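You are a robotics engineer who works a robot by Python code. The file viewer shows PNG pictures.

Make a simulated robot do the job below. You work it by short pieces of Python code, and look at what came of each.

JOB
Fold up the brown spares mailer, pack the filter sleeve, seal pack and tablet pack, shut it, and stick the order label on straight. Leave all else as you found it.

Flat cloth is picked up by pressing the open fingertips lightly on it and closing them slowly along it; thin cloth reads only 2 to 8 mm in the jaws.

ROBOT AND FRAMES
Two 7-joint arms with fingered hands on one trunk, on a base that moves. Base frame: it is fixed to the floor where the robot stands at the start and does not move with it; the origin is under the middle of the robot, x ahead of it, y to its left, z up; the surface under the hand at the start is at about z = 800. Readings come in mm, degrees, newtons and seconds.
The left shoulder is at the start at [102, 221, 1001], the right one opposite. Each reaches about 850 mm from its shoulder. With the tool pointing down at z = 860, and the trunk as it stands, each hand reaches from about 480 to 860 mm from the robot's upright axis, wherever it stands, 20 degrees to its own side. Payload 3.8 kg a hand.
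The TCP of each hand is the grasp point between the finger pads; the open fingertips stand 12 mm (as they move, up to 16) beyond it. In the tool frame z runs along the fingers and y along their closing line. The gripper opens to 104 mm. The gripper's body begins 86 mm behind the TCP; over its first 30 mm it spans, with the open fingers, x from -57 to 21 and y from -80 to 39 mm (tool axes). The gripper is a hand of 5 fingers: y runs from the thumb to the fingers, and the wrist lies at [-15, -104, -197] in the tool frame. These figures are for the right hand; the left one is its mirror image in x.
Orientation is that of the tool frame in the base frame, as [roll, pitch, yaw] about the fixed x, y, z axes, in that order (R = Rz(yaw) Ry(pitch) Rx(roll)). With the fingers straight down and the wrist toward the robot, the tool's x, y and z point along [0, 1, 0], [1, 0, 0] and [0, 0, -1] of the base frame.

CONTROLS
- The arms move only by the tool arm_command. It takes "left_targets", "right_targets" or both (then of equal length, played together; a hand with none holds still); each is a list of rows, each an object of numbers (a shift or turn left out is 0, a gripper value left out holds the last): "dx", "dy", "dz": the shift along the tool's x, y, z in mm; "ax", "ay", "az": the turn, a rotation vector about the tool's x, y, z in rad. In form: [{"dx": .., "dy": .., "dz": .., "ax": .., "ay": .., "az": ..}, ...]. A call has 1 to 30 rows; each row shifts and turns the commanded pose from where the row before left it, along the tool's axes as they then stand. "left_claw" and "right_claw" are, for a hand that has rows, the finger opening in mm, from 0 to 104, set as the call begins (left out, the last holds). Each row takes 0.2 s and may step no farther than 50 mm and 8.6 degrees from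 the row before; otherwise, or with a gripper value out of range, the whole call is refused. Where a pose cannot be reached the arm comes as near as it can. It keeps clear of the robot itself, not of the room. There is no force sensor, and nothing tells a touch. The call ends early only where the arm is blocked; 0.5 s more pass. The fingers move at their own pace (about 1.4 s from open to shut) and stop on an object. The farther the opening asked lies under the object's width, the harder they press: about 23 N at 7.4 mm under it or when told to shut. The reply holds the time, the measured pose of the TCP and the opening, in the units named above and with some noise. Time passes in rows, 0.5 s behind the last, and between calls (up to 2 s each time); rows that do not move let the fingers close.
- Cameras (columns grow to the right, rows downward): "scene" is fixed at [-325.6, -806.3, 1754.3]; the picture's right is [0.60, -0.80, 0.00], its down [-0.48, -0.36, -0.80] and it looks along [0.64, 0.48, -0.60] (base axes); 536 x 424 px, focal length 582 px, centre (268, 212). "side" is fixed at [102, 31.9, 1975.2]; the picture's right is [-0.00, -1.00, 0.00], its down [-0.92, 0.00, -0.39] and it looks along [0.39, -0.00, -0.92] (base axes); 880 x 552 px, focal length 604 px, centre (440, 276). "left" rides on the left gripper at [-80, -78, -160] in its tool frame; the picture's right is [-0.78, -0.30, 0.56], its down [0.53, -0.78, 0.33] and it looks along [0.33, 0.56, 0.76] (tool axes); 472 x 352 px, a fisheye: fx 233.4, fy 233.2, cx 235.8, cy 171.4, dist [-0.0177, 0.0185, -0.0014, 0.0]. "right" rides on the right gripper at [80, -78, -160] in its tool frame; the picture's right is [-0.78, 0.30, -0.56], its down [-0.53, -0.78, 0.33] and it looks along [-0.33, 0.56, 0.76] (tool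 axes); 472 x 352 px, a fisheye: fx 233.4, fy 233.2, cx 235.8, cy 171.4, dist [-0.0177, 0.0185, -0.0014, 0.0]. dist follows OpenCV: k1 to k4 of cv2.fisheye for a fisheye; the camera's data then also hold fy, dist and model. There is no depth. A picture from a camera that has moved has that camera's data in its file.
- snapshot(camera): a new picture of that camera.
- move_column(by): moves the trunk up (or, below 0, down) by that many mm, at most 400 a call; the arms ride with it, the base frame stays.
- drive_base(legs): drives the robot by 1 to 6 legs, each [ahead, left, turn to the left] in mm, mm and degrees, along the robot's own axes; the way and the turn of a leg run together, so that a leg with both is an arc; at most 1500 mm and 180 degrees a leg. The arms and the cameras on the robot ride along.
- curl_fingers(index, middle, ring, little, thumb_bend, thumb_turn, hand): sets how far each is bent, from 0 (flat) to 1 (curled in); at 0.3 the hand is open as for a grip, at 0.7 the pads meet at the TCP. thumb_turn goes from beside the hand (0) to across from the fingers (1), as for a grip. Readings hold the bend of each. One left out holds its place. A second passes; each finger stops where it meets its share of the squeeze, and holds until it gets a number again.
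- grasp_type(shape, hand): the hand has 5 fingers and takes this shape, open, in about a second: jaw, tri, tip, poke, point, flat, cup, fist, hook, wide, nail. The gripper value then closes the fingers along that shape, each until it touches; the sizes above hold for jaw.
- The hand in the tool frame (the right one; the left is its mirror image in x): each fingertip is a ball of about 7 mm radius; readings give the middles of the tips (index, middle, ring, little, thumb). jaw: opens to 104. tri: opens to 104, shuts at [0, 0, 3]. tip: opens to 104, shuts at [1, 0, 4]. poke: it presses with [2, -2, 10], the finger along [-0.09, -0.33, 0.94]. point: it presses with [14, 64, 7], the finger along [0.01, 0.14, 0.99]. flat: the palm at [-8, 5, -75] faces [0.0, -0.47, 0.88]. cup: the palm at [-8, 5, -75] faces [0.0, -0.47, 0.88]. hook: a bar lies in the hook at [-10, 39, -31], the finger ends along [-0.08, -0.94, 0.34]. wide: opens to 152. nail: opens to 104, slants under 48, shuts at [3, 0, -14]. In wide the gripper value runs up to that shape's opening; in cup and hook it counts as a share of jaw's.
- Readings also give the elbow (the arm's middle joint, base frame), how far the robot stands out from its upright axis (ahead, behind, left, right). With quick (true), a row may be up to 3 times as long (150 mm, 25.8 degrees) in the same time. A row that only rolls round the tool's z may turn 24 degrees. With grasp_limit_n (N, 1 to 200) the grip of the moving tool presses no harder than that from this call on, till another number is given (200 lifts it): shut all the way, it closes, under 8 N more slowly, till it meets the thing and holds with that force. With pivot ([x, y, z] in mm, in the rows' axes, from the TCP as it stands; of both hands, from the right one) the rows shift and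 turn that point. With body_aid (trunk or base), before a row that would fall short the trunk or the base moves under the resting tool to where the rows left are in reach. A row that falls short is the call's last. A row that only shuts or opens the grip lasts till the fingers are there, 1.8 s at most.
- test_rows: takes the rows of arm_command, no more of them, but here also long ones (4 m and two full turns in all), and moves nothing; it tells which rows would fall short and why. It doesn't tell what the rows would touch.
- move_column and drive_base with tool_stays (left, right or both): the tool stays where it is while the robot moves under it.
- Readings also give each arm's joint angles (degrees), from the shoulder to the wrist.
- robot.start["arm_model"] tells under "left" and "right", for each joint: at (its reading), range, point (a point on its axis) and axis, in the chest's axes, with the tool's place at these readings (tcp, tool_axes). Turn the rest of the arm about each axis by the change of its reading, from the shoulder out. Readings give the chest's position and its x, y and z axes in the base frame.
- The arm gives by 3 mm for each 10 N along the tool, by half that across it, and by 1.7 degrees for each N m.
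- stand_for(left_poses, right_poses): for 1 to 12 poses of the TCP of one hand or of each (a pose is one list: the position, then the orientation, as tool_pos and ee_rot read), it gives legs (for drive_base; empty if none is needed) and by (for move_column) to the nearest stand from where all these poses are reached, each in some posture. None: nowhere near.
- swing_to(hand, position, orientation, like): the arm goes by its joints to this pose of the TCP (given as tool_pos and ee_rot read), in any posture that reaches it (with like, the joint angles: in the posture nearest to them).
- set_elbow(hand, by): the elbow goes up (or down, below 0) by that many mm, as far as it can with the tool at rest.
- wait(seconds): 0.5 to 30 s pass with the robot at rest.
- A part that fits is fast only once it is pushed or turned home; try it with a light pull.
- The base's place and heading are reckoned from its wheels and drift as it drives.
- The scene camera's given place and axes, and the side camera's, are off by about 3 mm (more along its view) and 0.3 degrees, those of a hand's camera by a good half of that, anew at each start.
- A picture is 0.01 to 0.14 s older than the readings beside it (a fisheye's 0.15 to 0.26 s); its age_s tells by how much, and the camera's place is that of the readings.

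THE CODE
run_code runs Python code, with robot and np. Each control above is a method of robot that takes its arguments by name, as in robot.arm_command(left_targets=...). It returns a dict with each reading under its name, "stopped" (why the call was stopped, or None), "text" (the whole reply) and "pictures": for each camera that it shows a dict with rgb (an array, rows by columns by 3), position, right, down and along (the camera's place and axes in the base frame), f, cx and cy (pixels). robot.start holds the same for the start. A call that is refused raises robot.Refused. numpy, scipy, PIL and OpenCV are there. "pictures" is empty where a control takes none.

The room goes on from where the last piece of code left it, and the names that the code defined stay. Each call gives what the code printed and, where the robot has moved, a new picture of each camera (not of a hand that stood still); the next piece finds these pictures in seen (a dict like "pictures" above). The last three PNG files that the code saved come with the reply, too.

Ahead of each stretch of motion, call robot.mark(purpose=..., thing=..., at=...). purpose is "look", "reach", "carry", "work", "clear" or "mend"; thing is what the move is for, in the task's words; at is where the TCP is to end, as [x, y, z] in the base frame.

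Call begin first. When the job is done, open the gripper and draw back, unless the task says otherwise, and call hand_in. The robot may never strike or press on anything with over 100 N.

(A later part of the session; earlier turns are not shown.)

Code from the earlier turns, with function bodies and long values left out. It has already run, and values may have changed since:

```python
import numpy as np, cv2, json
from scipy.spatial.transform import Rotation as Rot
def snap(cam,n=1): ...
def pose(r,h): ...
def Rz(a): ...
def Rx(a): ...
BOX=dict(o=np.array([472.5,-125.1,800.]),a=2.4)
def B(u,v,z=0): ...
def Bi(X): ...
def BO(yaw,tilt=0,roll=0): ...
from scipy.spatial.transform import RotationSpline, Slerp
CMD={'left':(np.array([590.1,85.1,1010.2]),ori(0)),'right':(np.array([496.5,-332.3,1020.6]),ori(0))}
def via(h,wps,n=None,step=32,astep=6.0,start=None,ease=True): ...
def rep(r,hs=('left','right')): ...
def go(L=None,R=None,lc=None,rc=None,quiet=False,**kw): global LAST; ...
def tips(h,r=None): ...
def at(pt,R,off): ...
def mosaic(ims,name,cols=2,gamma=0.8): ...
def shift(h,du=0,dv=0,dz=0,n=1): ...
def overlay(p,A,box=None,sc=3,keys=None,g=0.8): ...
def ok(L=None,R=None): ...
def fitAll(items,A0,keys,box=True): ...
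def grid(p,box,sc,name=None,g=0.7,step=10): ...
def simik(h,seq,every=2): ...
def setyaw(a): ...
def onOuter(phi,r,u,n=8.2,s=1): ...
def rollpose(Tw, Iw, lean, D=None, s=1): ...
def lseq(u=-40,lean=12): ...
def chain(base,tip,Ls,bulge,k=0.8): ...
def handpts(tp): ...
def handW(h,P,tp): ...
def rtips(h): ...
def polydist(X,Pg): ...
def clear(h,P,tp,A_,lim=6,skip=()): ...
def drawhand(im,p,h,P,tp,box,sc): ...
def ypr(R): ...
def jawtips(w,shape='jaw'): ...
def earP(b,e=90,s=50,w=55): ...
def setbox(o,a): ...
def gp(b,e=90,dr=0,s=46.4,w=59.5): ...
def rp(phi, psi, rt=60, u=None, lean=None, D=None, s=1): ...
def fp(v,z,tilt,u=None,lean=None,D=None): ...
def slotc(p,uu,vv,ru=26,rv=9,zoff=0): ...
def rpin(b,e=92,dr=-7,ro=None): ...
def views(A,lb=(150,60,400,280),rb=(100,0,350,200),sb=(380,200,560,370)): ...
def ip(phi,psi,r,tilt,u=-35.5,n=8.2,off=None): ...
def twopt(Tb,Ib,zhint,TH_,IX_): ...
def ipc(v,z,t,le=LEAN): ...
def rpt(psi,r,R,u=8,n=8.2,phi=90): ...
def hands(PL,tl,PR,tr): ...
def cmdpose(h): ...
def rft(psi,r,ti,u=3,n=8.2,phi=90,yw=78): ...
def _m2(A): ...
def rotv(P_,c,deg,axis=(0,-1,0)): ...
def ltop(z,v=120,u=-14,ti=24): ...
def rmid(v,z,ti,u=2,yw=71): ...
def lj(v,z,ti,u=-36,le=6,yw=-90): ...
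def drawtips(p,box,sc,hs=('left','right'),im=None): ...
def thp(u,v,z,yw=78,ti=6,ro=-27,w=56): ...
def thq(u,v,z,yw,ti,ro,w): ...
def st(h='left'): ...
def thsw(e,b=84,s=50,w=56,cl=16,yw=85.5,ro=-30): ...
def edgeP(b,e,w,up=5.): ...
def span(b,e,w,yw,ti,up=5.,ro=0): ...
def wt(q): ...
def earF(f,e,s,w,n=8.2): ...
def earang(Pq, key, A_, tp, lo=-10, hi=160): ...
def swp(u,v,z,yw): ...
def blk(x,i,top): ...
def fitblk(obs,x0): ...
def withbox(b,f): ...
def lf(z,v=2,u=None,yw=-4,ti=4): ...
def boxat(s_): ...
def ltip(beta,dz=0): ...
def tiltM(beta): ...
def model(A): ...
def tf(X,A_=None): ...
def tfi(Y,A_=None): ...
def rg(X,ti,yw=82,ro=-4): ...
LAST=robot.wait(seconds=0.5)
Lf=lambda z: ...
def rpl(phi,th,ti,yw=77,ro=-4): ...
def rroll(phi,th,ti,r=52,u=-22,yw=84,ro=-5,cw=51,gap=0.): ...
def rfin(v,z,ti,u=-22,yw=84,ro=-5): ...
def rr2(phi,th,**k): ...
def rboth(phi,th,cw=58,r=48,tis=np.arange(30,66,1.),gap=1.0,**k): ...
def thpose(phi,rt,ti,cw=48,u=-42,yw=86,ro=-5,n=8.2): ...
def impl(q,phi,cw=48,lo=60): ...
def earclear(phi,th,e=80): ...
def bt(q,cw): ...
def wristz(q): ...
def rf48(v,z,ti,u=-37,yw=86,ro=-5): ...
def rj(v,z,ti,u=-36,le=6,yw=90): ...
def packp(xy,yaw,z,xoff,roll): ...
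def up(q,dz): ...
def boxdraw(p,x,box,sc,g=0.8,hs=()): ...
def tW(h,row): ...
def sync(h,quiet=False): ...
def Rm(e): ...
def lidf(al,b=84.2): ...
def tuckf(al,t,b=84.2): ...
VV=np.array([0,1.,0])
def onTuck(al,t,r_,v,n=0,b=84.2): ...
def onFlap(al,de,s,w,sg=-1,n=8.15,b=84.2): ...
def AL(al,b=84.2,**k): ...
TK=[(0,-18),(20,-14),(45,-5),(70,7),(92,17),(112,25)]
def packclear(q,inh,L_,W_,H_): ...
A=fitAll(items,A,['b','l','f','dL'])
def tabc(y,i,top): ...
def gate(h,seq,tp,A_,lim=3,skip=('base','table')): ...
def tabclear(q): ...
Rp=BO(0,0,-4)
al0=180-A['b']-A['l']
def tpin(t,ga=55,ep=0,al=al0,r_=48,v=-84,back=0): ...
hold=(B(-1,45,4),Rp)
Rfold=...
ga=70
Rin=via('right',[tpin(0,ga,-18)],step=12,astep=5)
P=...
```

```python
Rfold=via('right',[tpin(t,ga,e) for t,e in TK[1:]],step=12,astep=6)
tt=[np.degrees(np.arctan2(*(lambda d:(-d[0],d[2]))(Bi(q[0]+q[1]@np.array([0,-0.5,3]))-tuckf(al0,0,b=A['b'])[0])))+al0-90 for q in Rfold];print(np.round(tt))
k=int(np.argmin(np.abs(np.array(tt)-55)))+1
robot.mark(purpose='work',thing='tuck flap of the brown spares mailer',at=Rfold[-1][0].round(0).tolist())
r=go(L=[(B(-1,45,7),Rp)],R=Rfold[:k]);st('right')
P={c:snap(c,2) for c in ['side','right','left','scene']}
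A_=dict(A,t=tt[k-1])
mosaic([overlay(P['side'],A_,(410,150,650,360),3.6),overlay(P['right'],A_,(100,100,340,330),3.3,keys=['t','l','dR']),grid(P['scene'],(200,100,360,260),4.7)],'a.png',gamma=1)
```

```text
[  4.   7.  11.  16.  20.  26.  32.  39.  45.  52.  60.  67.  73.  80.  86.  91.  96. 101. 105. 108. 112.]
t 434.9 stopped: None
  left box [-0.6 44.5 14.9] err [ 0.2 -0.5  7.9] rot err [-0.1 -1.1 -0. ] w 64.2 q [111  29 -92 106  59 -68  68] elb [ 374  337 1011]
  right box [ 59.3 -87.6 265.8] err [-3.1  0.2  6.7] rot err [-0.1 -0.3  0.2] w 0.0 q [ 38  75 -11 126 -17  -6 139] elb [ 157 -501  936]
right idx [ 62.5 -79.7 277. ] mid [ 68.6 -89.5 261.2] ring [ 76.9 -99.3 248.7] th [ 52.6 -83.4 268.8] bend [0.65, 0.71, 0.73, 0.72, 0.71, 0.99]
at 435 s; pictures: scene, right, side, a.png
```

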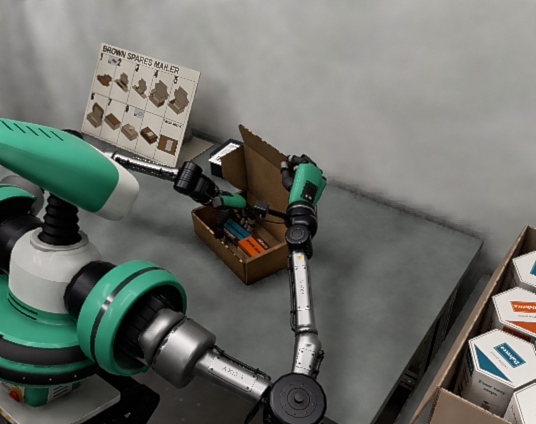

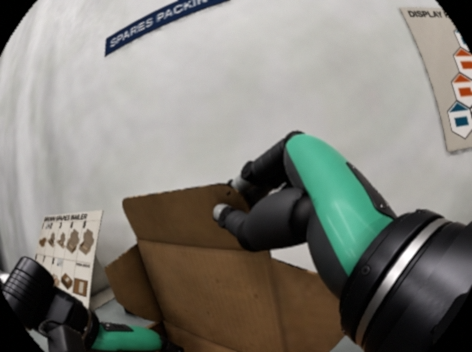

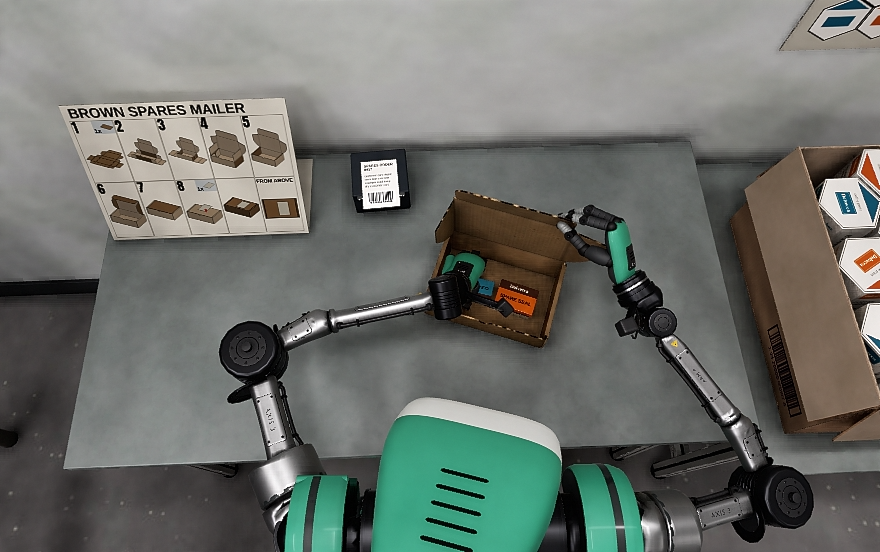

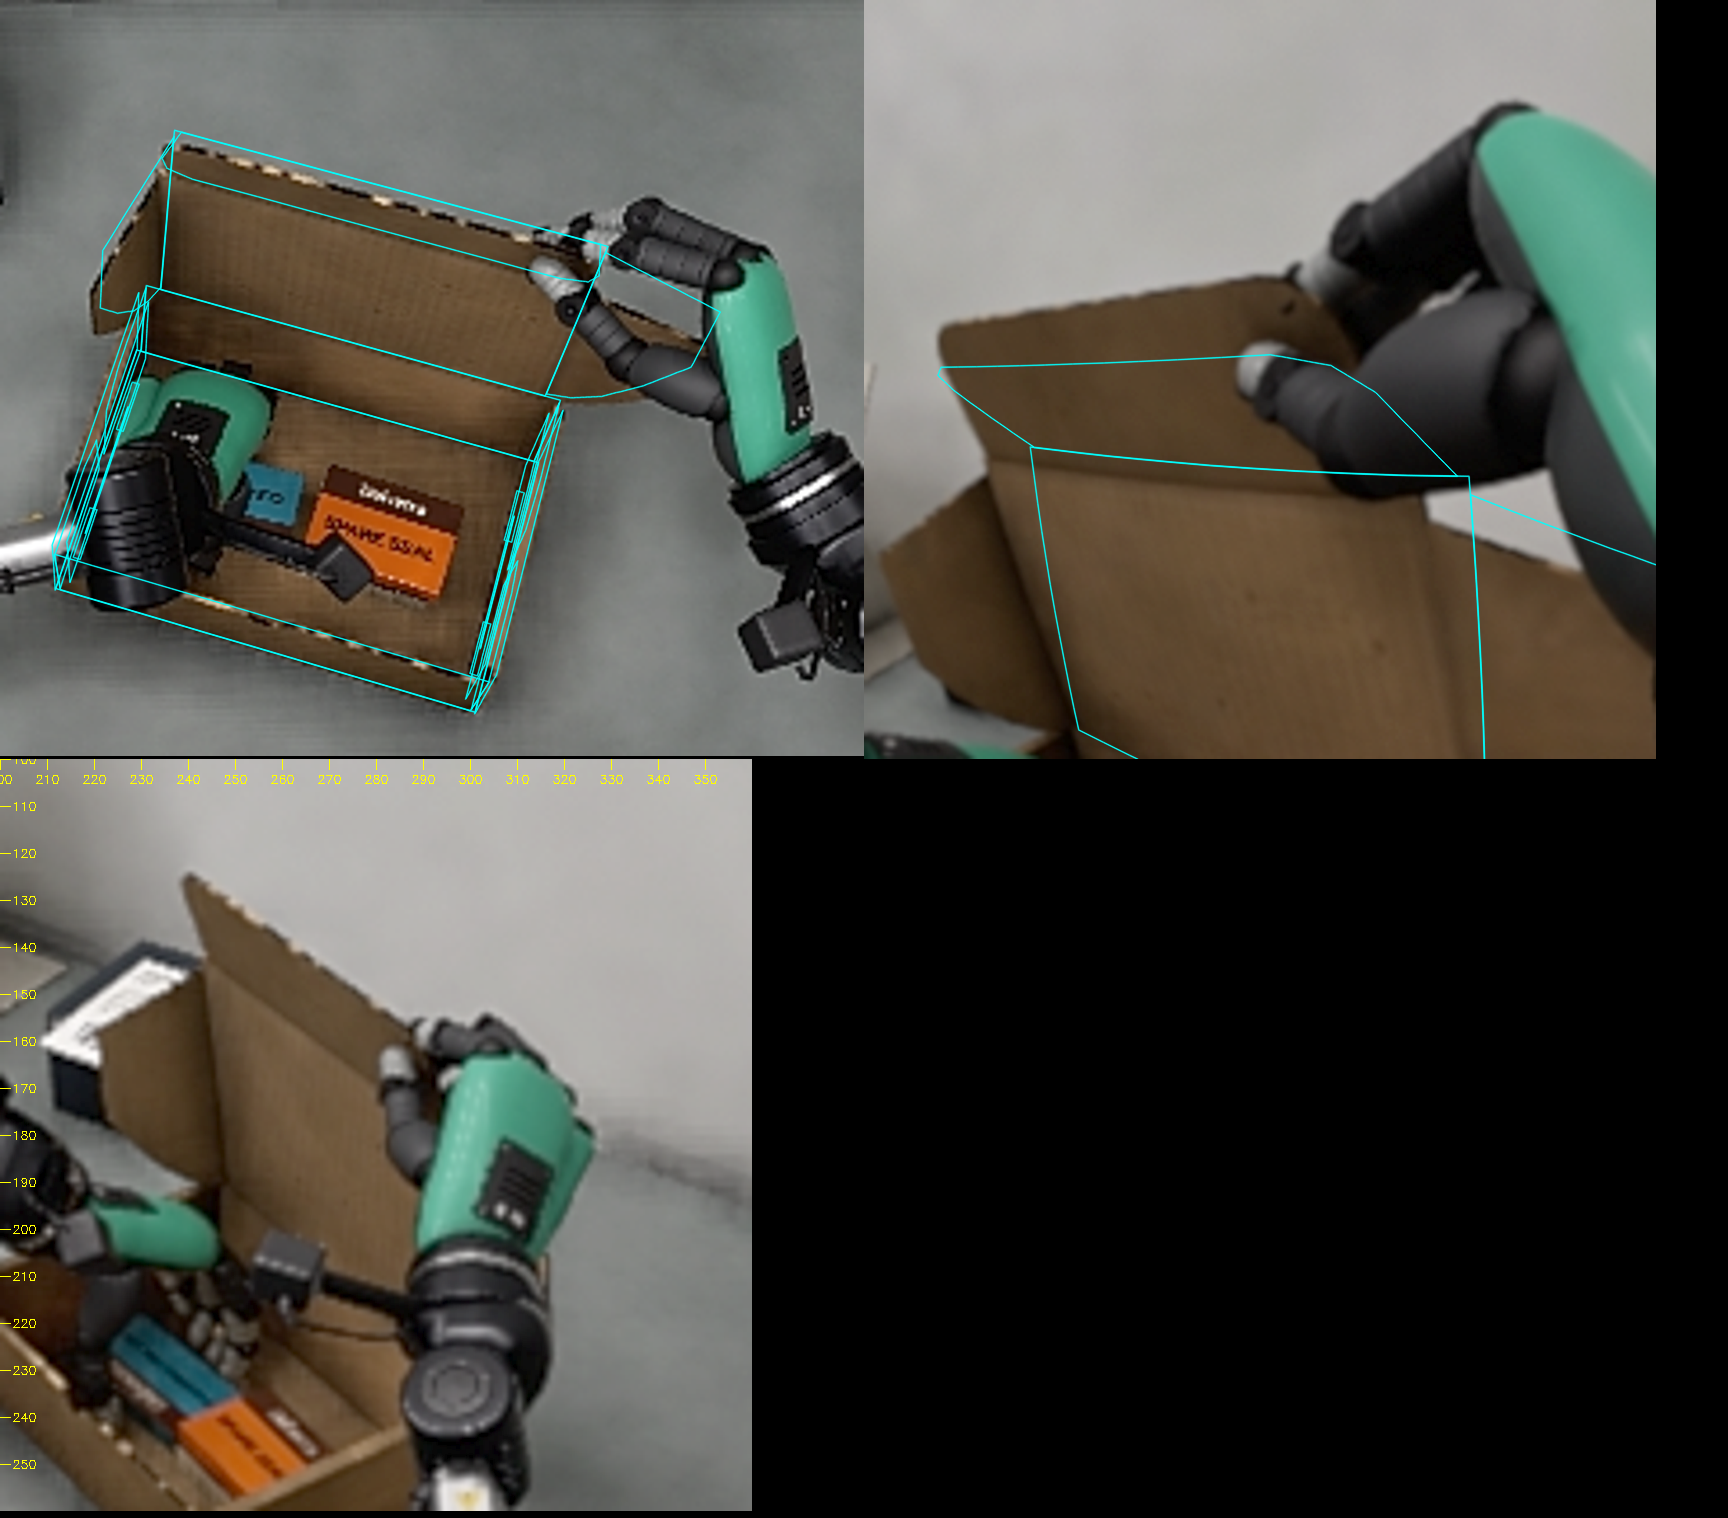

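```python
P={c:snap(c,4) for c in ['side','right','left','scene']}
mosaic([grid(P['side'],(420,175,630,300),4.5,step=20),grid(P['right'],(95,130,350,352),3.3,step=20,g=0.55),grid(P['left'],(0,0,400,220),2.4,step=20,g=0.55),grid(P['scene'],(205,110,325,215),6.5,step=20,g=0.6)],'a.png',gamma=1)
print(LAST['right_fingertips'],tips('right'))
```

```text
[[7.5, 10.4, 5.9], [-10.0, 2.8, 1.8], [-27.1, -0.9, -2.4], [-42.7, 0.7, -12.3], [8.0, -2.2, 1.5]] [[  62.5  -79.7  277. ]
 [  68.6  -89.5  261.2]
 [  76.9  -99.3  248.7]
 [  86.1 -114.   242.2]
 [  52.6  -83.4  268.8]]
at 435 s; pictures: a.png
```

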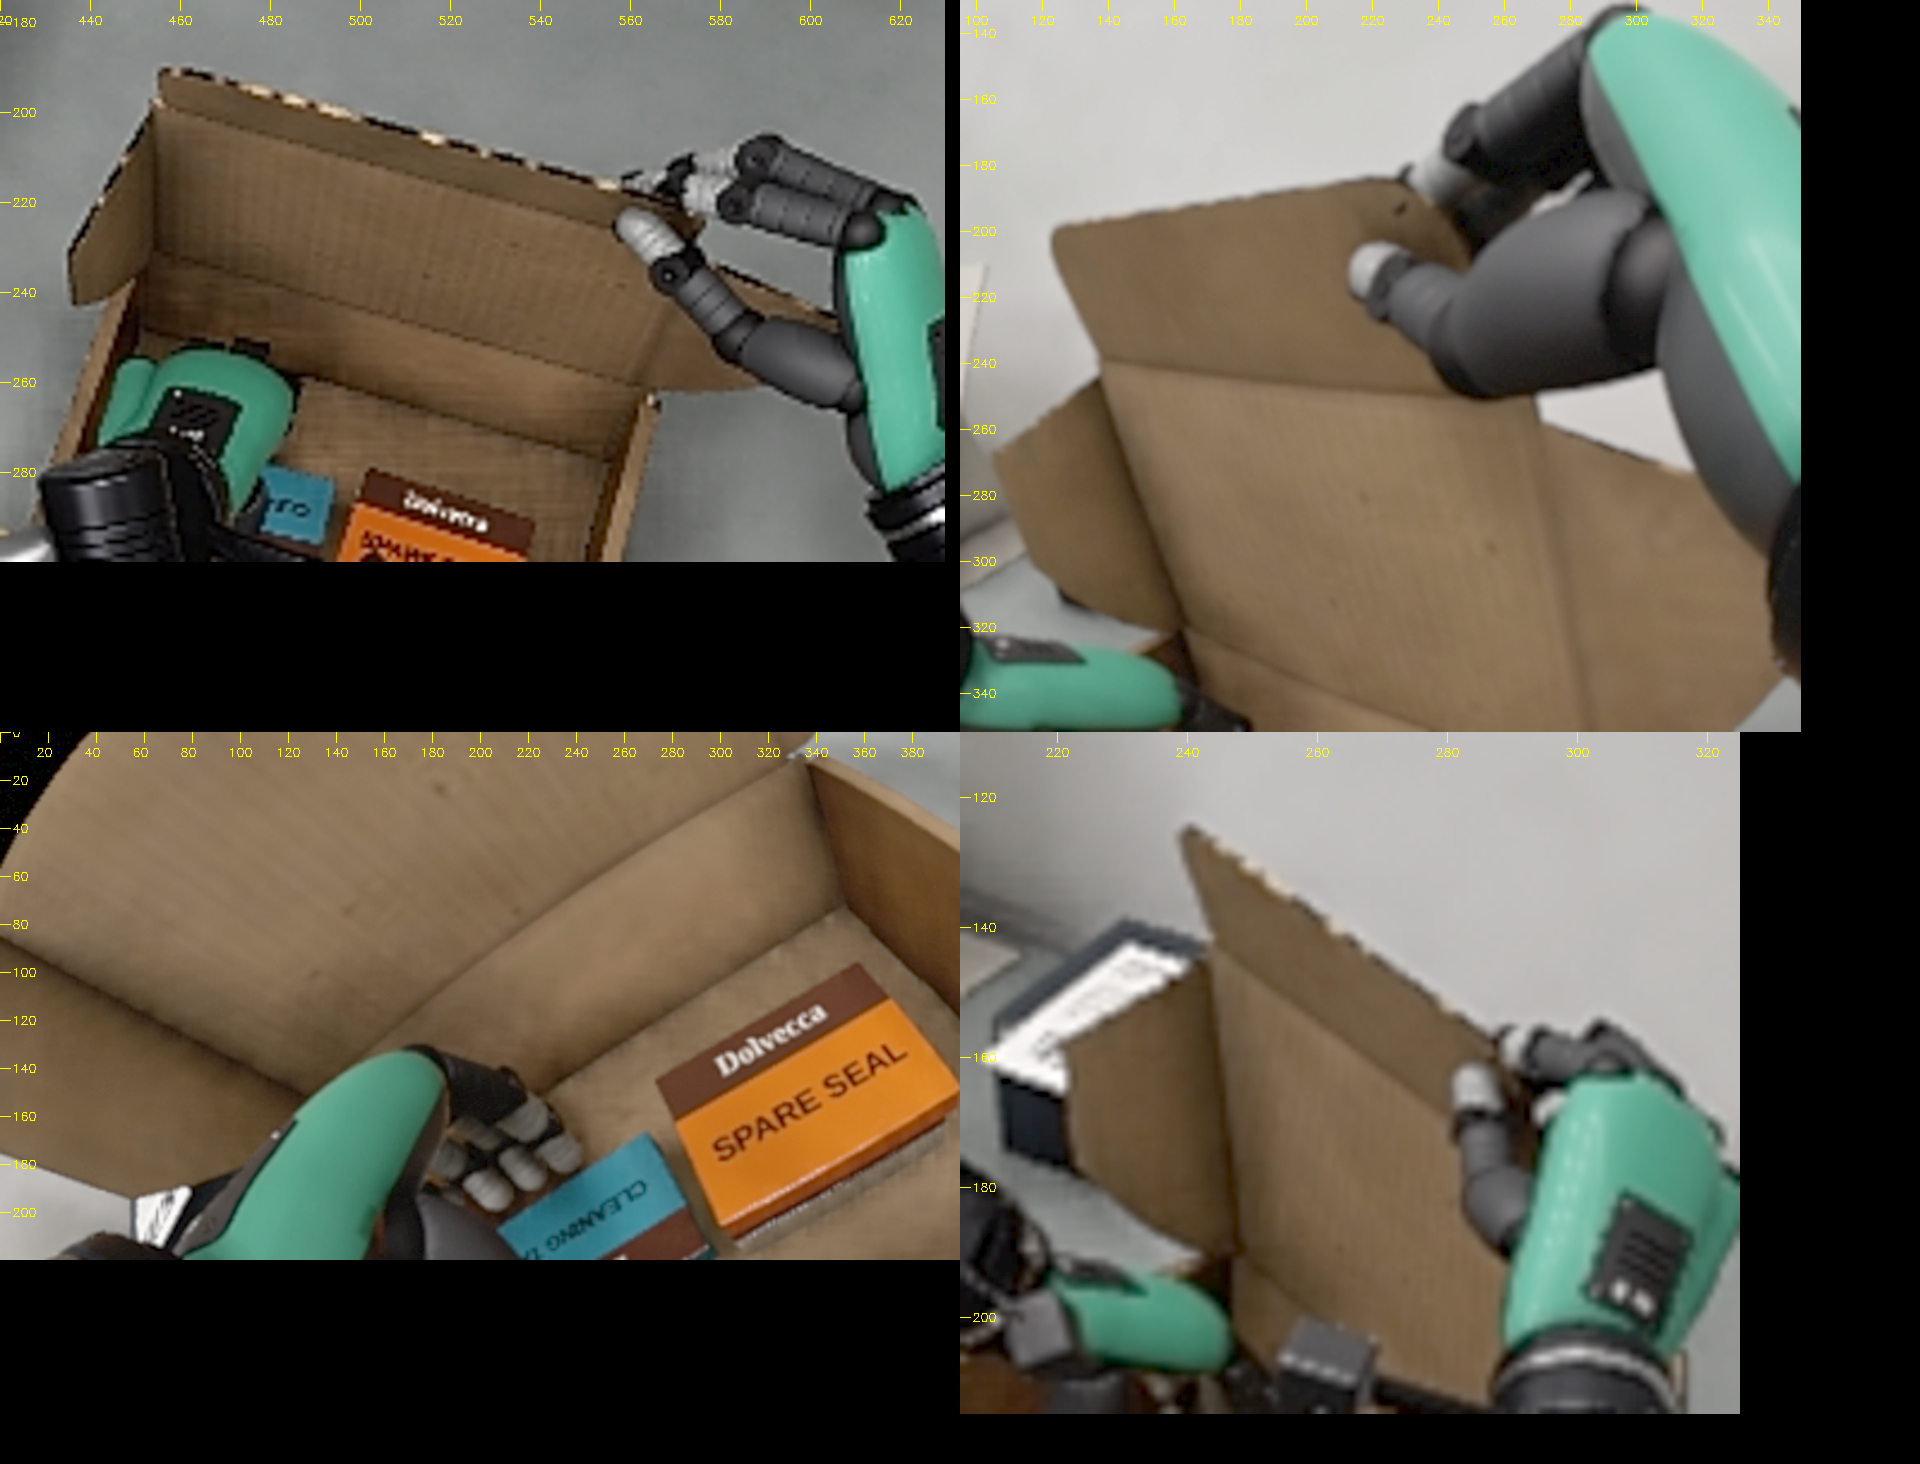

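```python
Sd,Sc,Lc,Rc=P['side'],P['scene'],P['left'],P['right']
items=[((Sd,454.2,198.2),'l',2),((Sd,563,261.5),'l',0),((Sd,435,232),'dL',5),((Sd,436.5,242.5),'dL',4),((Sd,458,190),'t',5),((Sc,244,142.5),'l',2),((Sc,221.5,159),'dL',5),((Sc,240,124.5),'t',5),((Rc,137.5,238),'l',2),((Rc,105,268),'dL',5),((Rc,270,251),'l',1),((Rc,124,199.5),'t',5),((Rc,163,320),'l',3),((Lc,330,11),'l',0)]
A2=fitAll(items,dict(A,t=30,l=8),['b','l','t','dL'],box=False);print('alpha',180-A2['b']-A2['l'])
q=pose(LAST,'right');print(clear('right',q,rtips('right'),A2,8))
Cc,et,no=tuckf(180-A2['b']-A2['l'],A2['t'],A2['b']);print([((T-Cc)@et).round(0) for T in tips('right')],[((T-Cc)@no).round(1) for T in tips('right')])
print(model(A2)['dL'].round(0))
```

```text
{'o': array([552.4, -79.7, 800. ]), 'a': np.float64(-17.37966317362955)} {'dL': 75.1, 'b': 87.0, 'l': 6.3, 'f': 85.6, 'efL': 90, 'efR': 90, 'ebL': 90, 'iL': 180, 'sL': 90, 'ebR': 90, 'tb': 0, 'tp': 0, 'sR': 90, 'iR': 180, 't': -348.3} res [ 0.3 -1.1 -2.  -0.4  0.8 -0.5  0.   0.9 -0.6 -1.7 -0.4 -0.6 -1.3 -1.2 -0.5 -1.  -0.3  0.4 -2.  -0.4  1.2  1.6 -0.5  0.6  0.6  1.6 -2.   1.1]
alpha 86.7
[(-5.8, 't', 'ixT'), (-4.0, 't', 'miT'), (0.7, 't', 'riT'), (1.2, 't', 'thT'), (1.4, 't', 'ix2'), (7.7, 't', 'mi2')]
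[np.float64(52.0), np.float64(35.0), np.float64(21.0), np.float64(12.0), np.float64(47.0)] [np.float64(2.1), np.float64(3.8), np.float64(8.6), np.float64(15.8), np.float64(-9.6)]
[[ 83. 112.  76.]
 [ 70. 115.  78.]
 [ 55. 119.  87.]
 [ 36. 124. 108.]
 [ 17. 128. 137.]
 [ 14. 128. 193.]
 [ 74. 112. 221.]]
at 435 s; pictures: none, as the robot has not moved
```

```python
def tmix(tp_,to,e):
    R_=tpin(to,ga,e)[1];return at(onTuck(al0,tp_,48,-84,b=A['b']),R_,(0,-0.5,3))
Rs=via('right',[tmix(57,42,-6),tmix(68,45,-4)],n=4,ease=False)
r=go(R=Rs);print(r['right_fingertips']);st('right')
P={c:snap(c,3) for c in ['side','right','left','scene']}
mosaic([grid(P['side'],(420,175,630,300),4.5,step=20),grid(P['right'],(95,130,350,352),3.3,step=20,g=0.55),grid(P['scene'],(205,110,325,215),6.5,step=20,g=0.6)],'a.png',gamma=1)
```

```text
t 436.2 stopped: None
  right box [ 51.7 -85.3 259. ] err [-2.5  2.4 10.8] rot err [-0.2 -0.9  0.3] w 0.0 q [ 34  78  -9 129 -14 -11 143] elb [ 145 -506  949]
[[3.3, 10.1, 6.1], [-10.6, 4.8, 3.4], [-26.8, -0.1, -1.1], [-42.7, 0.7, -12.3], [10.4, 1.0, -0.5]]
right idx [ 58.8 -79.1 266.9] mid [ 62.8 -86.  254. ] ring [ 68.  -95.4 240.2] th [ 45.9 -82.4 267.1] bend [0.64, 0.71, 0.72, 0.72, 0.73, 0.98]
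at 436 s; pictures: scene, right, left, side, a.png
```

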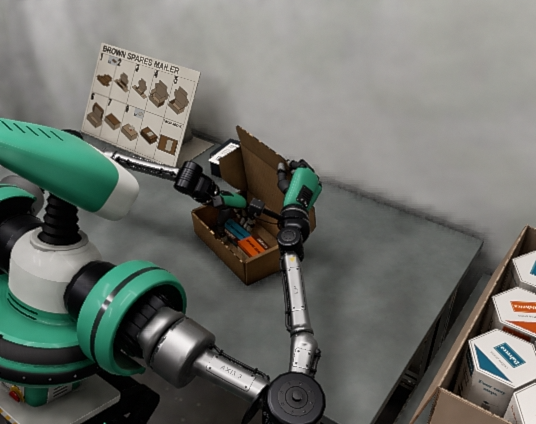

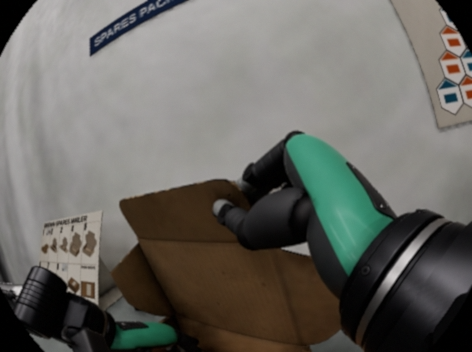

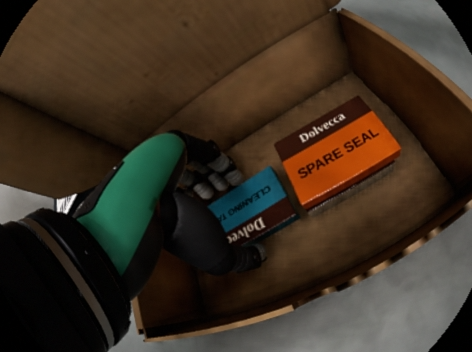

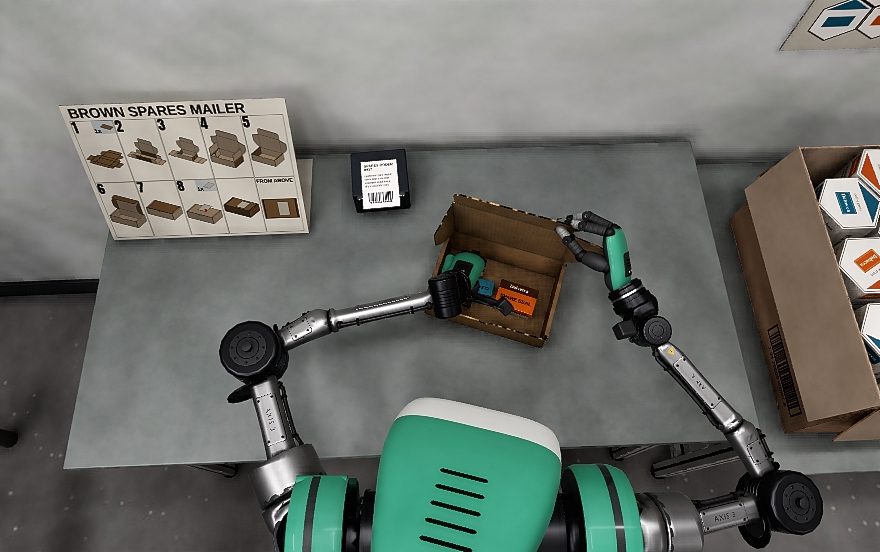

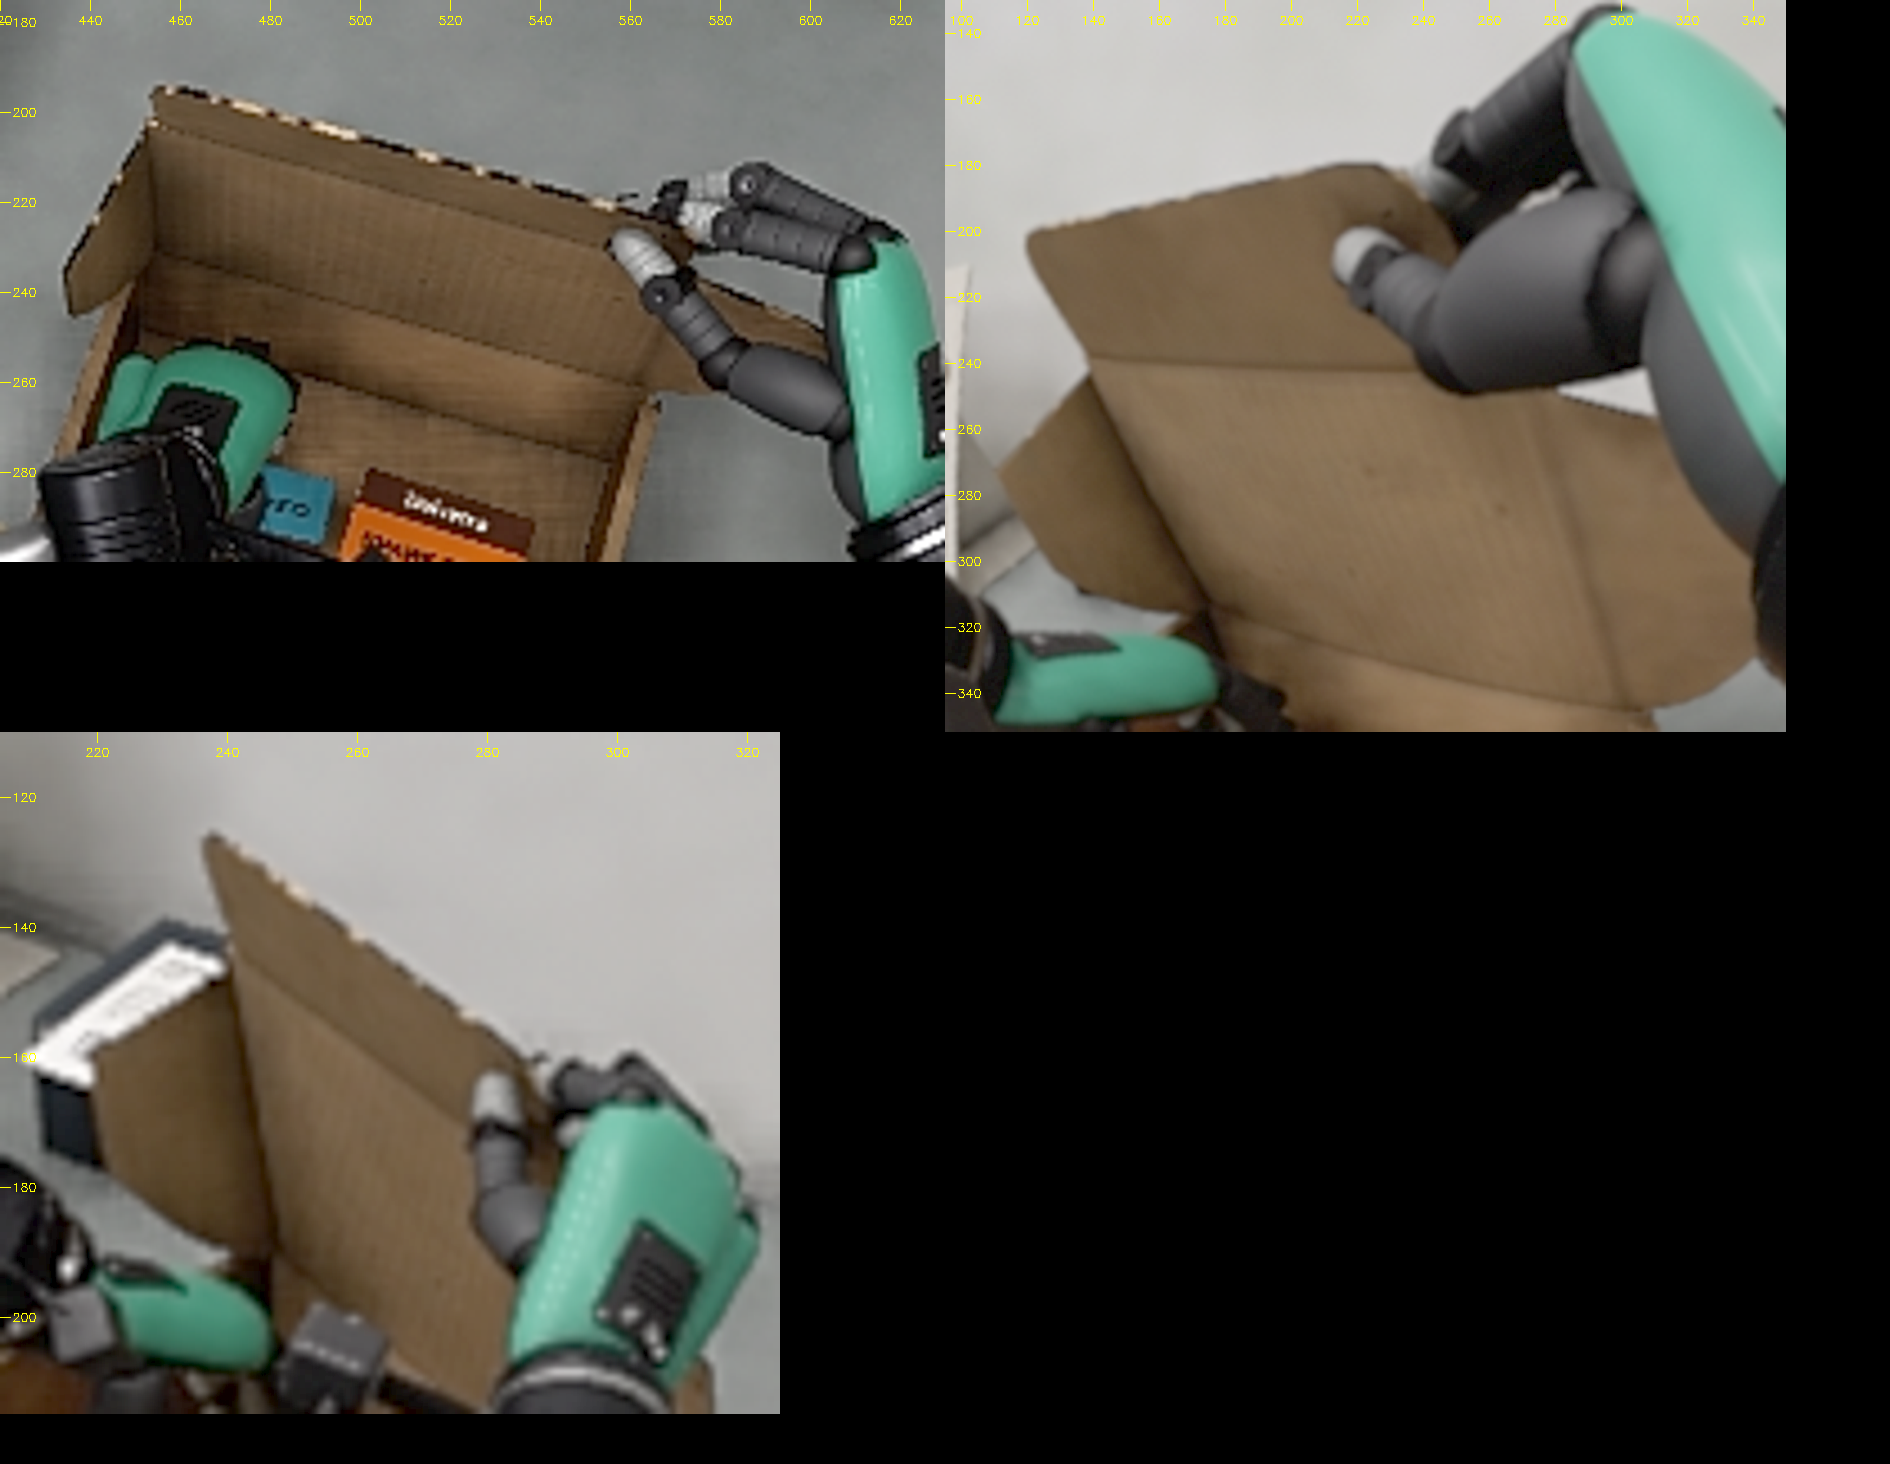

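```python
robot.mark(purpose='mend',thing='tuck flap of the brown spares mailer',at=(CMD['right'][0]+[8,0,14]).round(0).tolist())
q1=shift('right',5,0,11)[0];q2=shift('right',14,0,16)[0]
r=go(R=[shift('right',1,0,6)[0],q1,q2,q2,q2],rc=52);st('right');rep(r,['left'])
P={c:snap(c,3) for c in ['side','right','left','scene']}
mosaic([overlay(P['side'],A,(410,150,650,360),3.6),grid(P['right'],(95,130,350,352),3.3,step=20,g=0.55),grid(P['scene'],(205,110,325,215),6.5,step=20,g=0.6)],'a.png',gamma=1)
```

```text
t 438.4 stopped: None
  right box [ 69.6 -86.7 264.7] err [ 0.7 -0.1  0.5] rot err [ 0.1 -0.2 -0.3] w 50.4 q [ 47  78 -20 126  -8 -11 139] elb [ 157 -504  955]
right idx [ 90.8 -83.  288.5] mid [101.8 -89.3 278.6] ring [110.1 -97.8 267.3] th [ 45.9 -81.4 242.4] bend [0.51, 0.5, 0.5, 0.5, 0.5, 1.0]
t 438.4 stopped: None
  left box [ 1.1 43.9 15.2] err [ 1.7 -1.6  8.2] rot err [-0.1 -0.6  0.1] w 61.7 q [111  28 -91 106  59 -68  68] elb [ 371  335 1014]
at 438 s; pictures: scene, right, side, a.png
```

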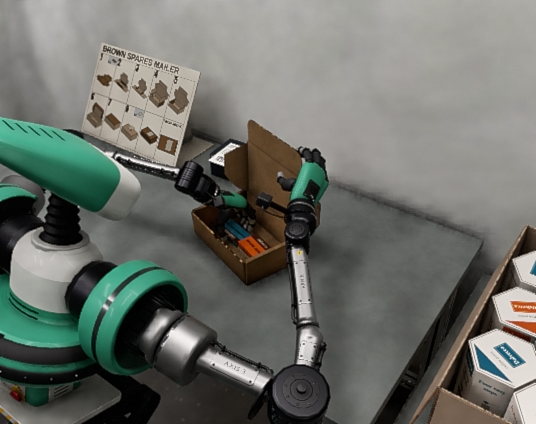

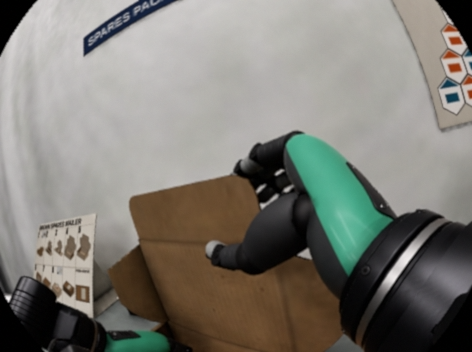

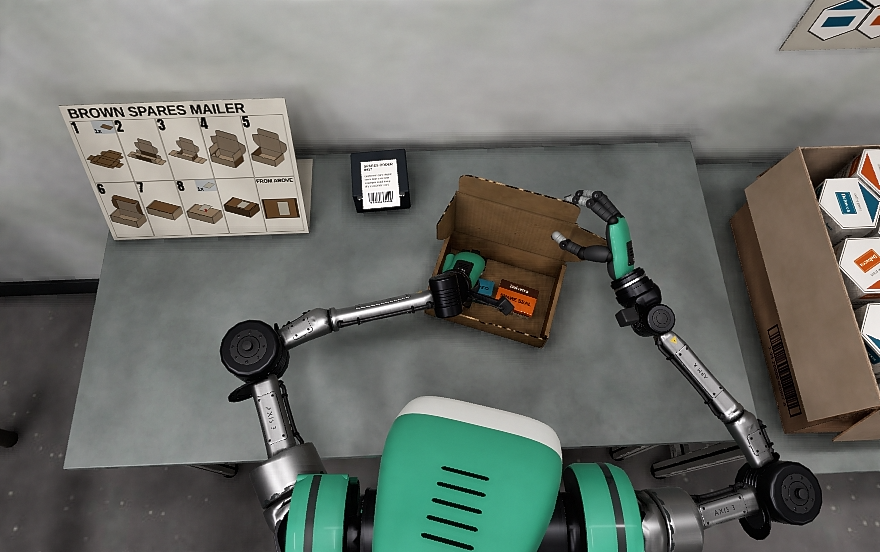

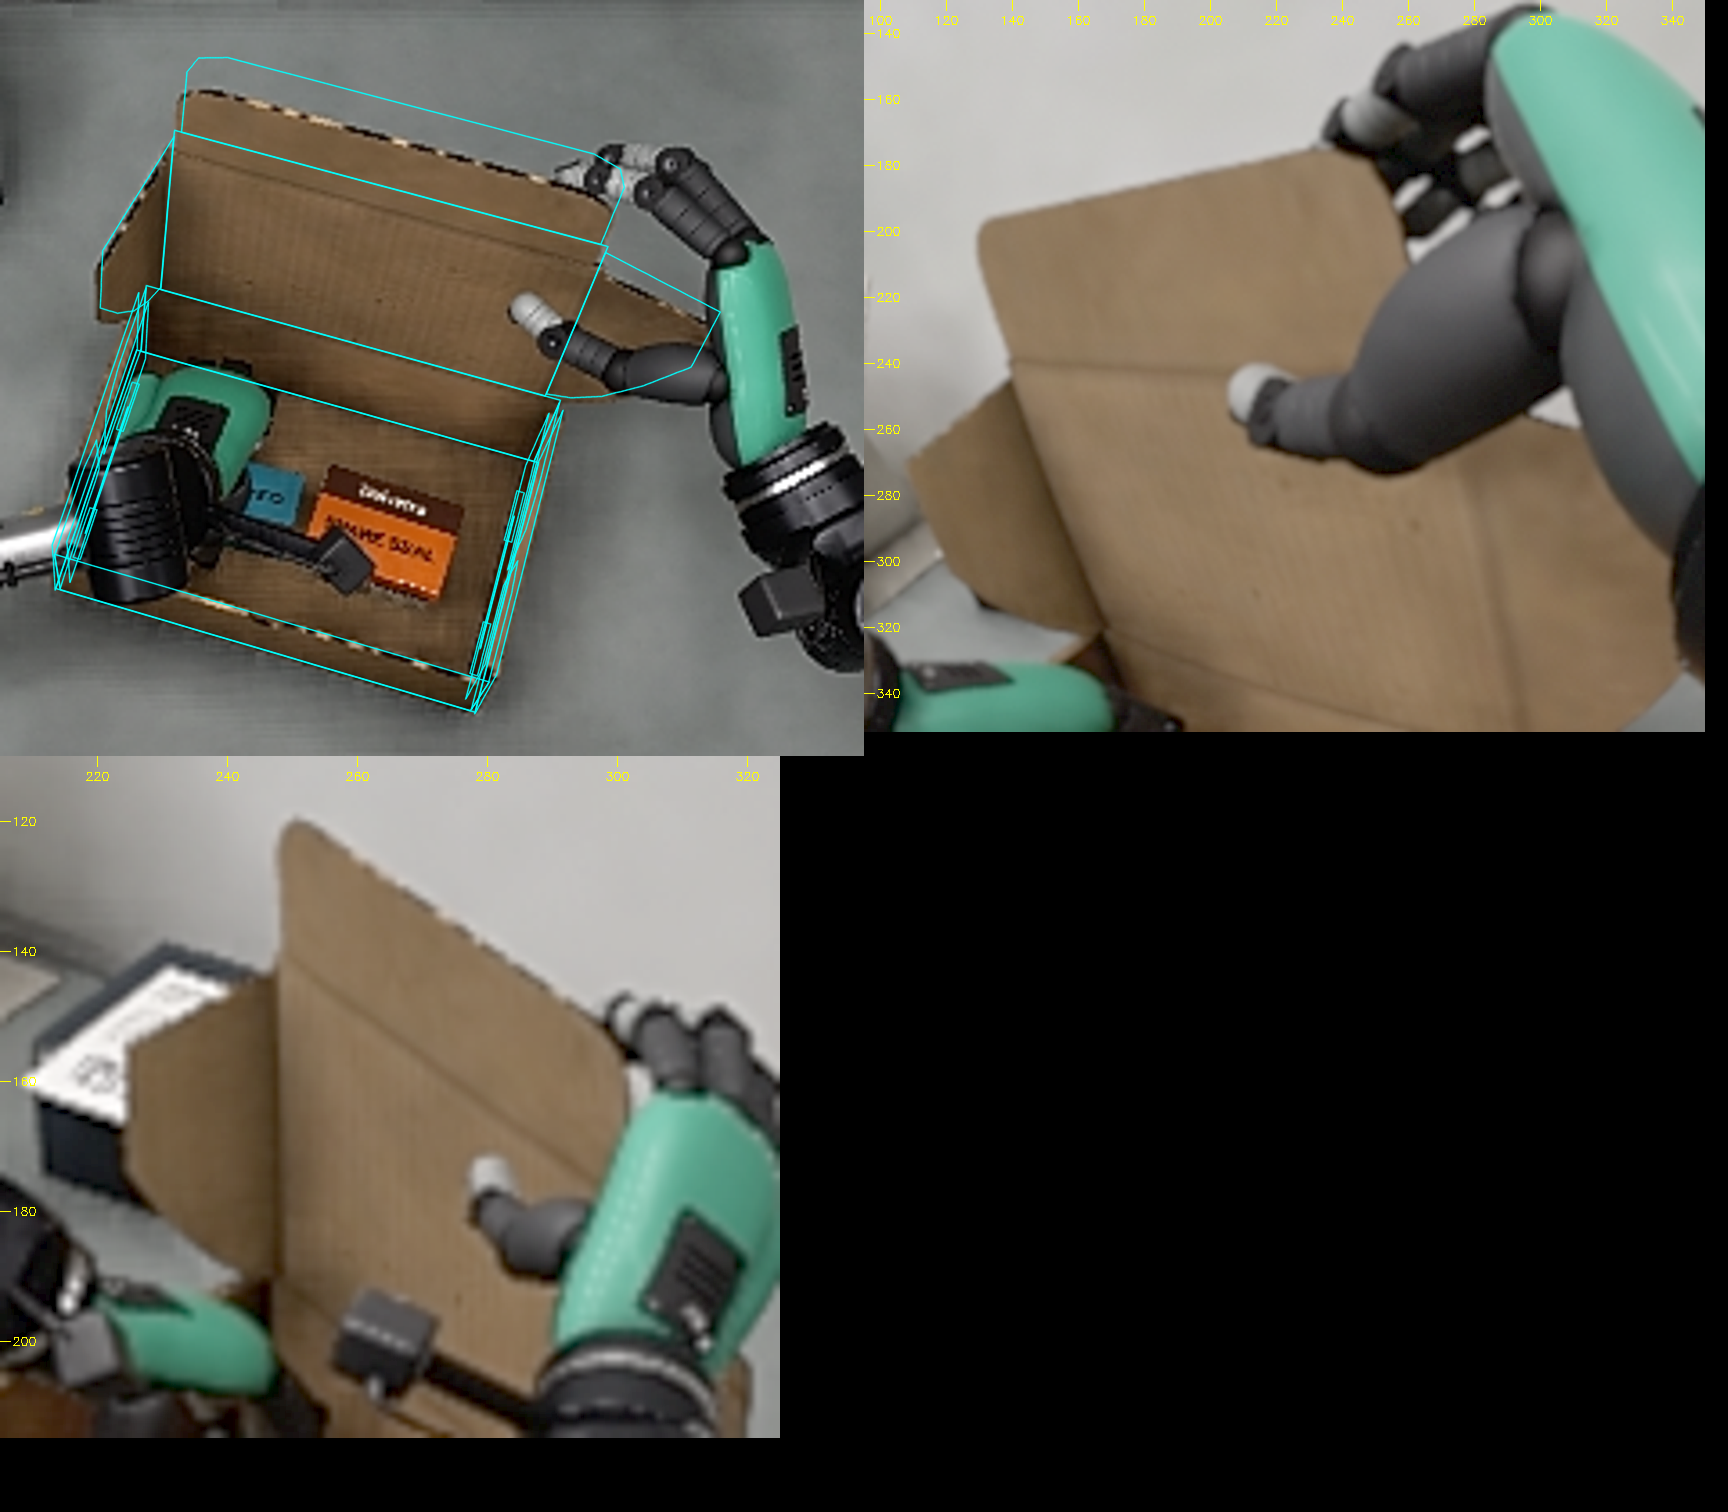

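```python
Sd,Sc,Lc,Rc=P['side'],P['scene'],P['left'],P['right']
items=[((Sd,456.5,192.5),'l',2),((Sd,577.5,223),'l',1),((Sd,562.5,261.3),'l',0),((Sd,436,226),'dL',5),((Sd,437,238.5),'dL',4),((Sc,248,141.3),'l',2),((Sc,224.5,155.5),'dL',5),((Rc,140,238.5),'l',2),((Rc,108.5,269),'dL',5),((Rc,166.5,321),'l',3),((Sd,542,348),'sR',0),((Sd,544,340),'f',1),((Sc,247,285.5),'sR',0),((Sc,191,212),'f',2)]
A=fitAll(items,dict(A,t=0,l=3),['b','l','dL']);print('alpha',180-A['b']-A['l'])
tp60=jawtips(60)
def fpose(h,al,de,s,w,yw,ti,b,cw=60,n=8.15,ro=0):
    tp=jawtips(cw)[0]*([-1,1,1] if h=='left' else 1);sg=1 if h=='left' else -1
    return at(onFlap(al,de,s,w,sg=sg,n=n,b=b),BO(-sg*yw,ti,ro),tp)
bb=85.5;aa=92.5
SW=[(-14,92),(0,92),(20,91),(40,88),(60,85),(80,81),(102,76)]
sw=[fpose('right',aa,de,60,45,yw,52,bb) for de,yw in SW]
for (de,yw),q in zip(SW,sw): print(de,bt(q,60)[[0,4]].round(0).tolist(),wristz(q),clear('right',q,tp60,AL(aa,bb,dR=max(de,0)),7))
pc,Rc_=CMD['right'];print(Bi(pc))
def mixR(a,b,f): return Slerp([0,1],Rot.from_matrix([a,b]))(f).as_matrix()
dB=lambda *d:Rz(BOX['a'])@np.array(d,float)
W=[(pc+dB(6,-45,2),Rc_),(pc+dB(18,-115,-25),mixR(Rc_,sw[0][1],0.4)),(sw[0][0]+dB(6,-38,28),mixR(Rc_,sw[0][1],0.9)),sw[0]]
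Rgo=via('right',W,step=24,astep=6.5)
for q in Rgo: print(Bi(q[0]).round(0),[clear('right',q,jawtips(56),AL(a_,bb),12)[:1] for a_ in (90,94.5)])
Rsw=via('right',sw[1:],start=sw[0],step=9,astep=4)
print(len(Rgo),len(Rsw),ok(R=Rgo+Rsw));simik('right',Rgo+Rsw,4)
```

```text
{'o': array([552.1, -79.3, 800. ]), 'a': np.float64(-17.51618919955208)} {'dL': 74.1, 'b': 86.5, 'l': 1.6, 'f': 85.6, 'efL': 90, 'efR': 90, 'ebL': 90, 'iL': 180, 'sL': 90, 'ebR': 90, 'tb': 0, 'tp': 0, 'sR': 90, 'iR': 180, 't': 0} res [ 0.2 -2.2  0.1  0.1 -1.5 -0.2  1.1 -1.9 -0.1  0.2  0.5 -1.2 -0.5 -1.4 -0.4  3.3 -1.8  3.5  3.1  3.  -0.6  0.4  1.4 -0.5 -0.2  0.6  0.1 -0.6]
alpha 91.9
-14 [[106.0, -153.0, 132.0], [114.0, -200.0, 74.0]] [ 136. -397.  145.] []
0 [[96.0, -157.0, 133.0], [103.0, -203.0, 74.0]] [ 125. -401.  145.] [(-2.7, 'dR', 'ix2'), (-2.5, 'dR', 'ixT')]
20 [[80.0, -157.0, 134.0], [86.0, -204.0, 75.0]] [ 105. -401.  146.] [(-0.0, 'dR', 'ixT'), (1.8, 'dR', 'ix2')]
40 [[65.0, -151.0, 134.0], [69.0, -199.0, 76.0]] [  77. -397.  146.] [(-0.0, 'dR', 'ixT'), (5.3, 'dR', 'ix2')]
60 [[53.0, -141.0, 135.0], [54.0, -189.0, 76.0]] [  52. -387.  147.] [(-0.0, 'dR', 'ixT')]
80 [[45.0, -128.0, 135.0], [43.0, -175.0, 77.0]] [  27. -373.  147.] [(-0.0, 'dR', 'ixT'), (5.1, 'dR', 'miT')]
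102 [[42.0, -110.0, 135.0], [36.0, -157.0, 77.0]] [   3. -353.  147.] [(0.0, 'dR', 'ixT'), (0.1, 'dR', 'miT'), (3.3, 'dR', 'riT')]
[ 69.5 -87.  264.2]
[  71. -101.  266.] [[(1.9, 't', 'ixT')], [(-4.2, 't', 'miT')]]
[  73. -115.  266.] [[(7.7, 't', 'ixT')], [(4.1, 't', 'ixT')]]
[  75. -131.  266.] [[], []]
[  78. -148.  265.] [[], []]
[  81. -168.  260.] [[], []]
[  84. -188.  251.] [[], []]
[  87. -202.  240.] [[], []]
[  92. -209.  222.] [[], []]
[ 101. -214.  196.] [[], []]
[ 109. -216.  169.] [[], []]
[ 116. -217.  146.] [[], []]
[ 119. -216.  131.] [[], []]
[ 119. -207.  120.] [[], []]
[ 116. -193.  112.] [[], [(10.0, 'dR', 'ix2')]]
[ 113. -179.  105.] [[(11.4, 'dR', 'ix2')], [(4.7, 'dR', 'ix2')]]
15 13 True
0 [ 38.  80. -11. 125.  -9.  -8. 142.] 0.0 [ 146. -508.  959.]
4 [ 11.  77.  20. 115. -12.  17. 137.] 0.0 [ 120. -508.  942.]
8 [ 43.  68.  -7.  87. -22.  58. 120.] 0.0 [ 174. -490.  911.]
12 [ 60.  56. -20.  68. -35.  81. 106.] 0.0 [ 235. -458.  894.]
16 [ 58.  56. -20.  73. -36.  78. 104.] 0.0 [ 230. -457.  886.]
20 [ 43.  63. -13.  88. -32.  67. 104.] 0.0 [ 184. -479.  890.]
24 [ 26.  69.  -2. 104. -29.  50. 104.] 0.0 [ 143. -493.  900.]
27 [ 20.  70.   1. 110. -31.  41. 105.] 0.0 [ 132. -496.  904.]
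at 438 s; pictures: scene, side
```

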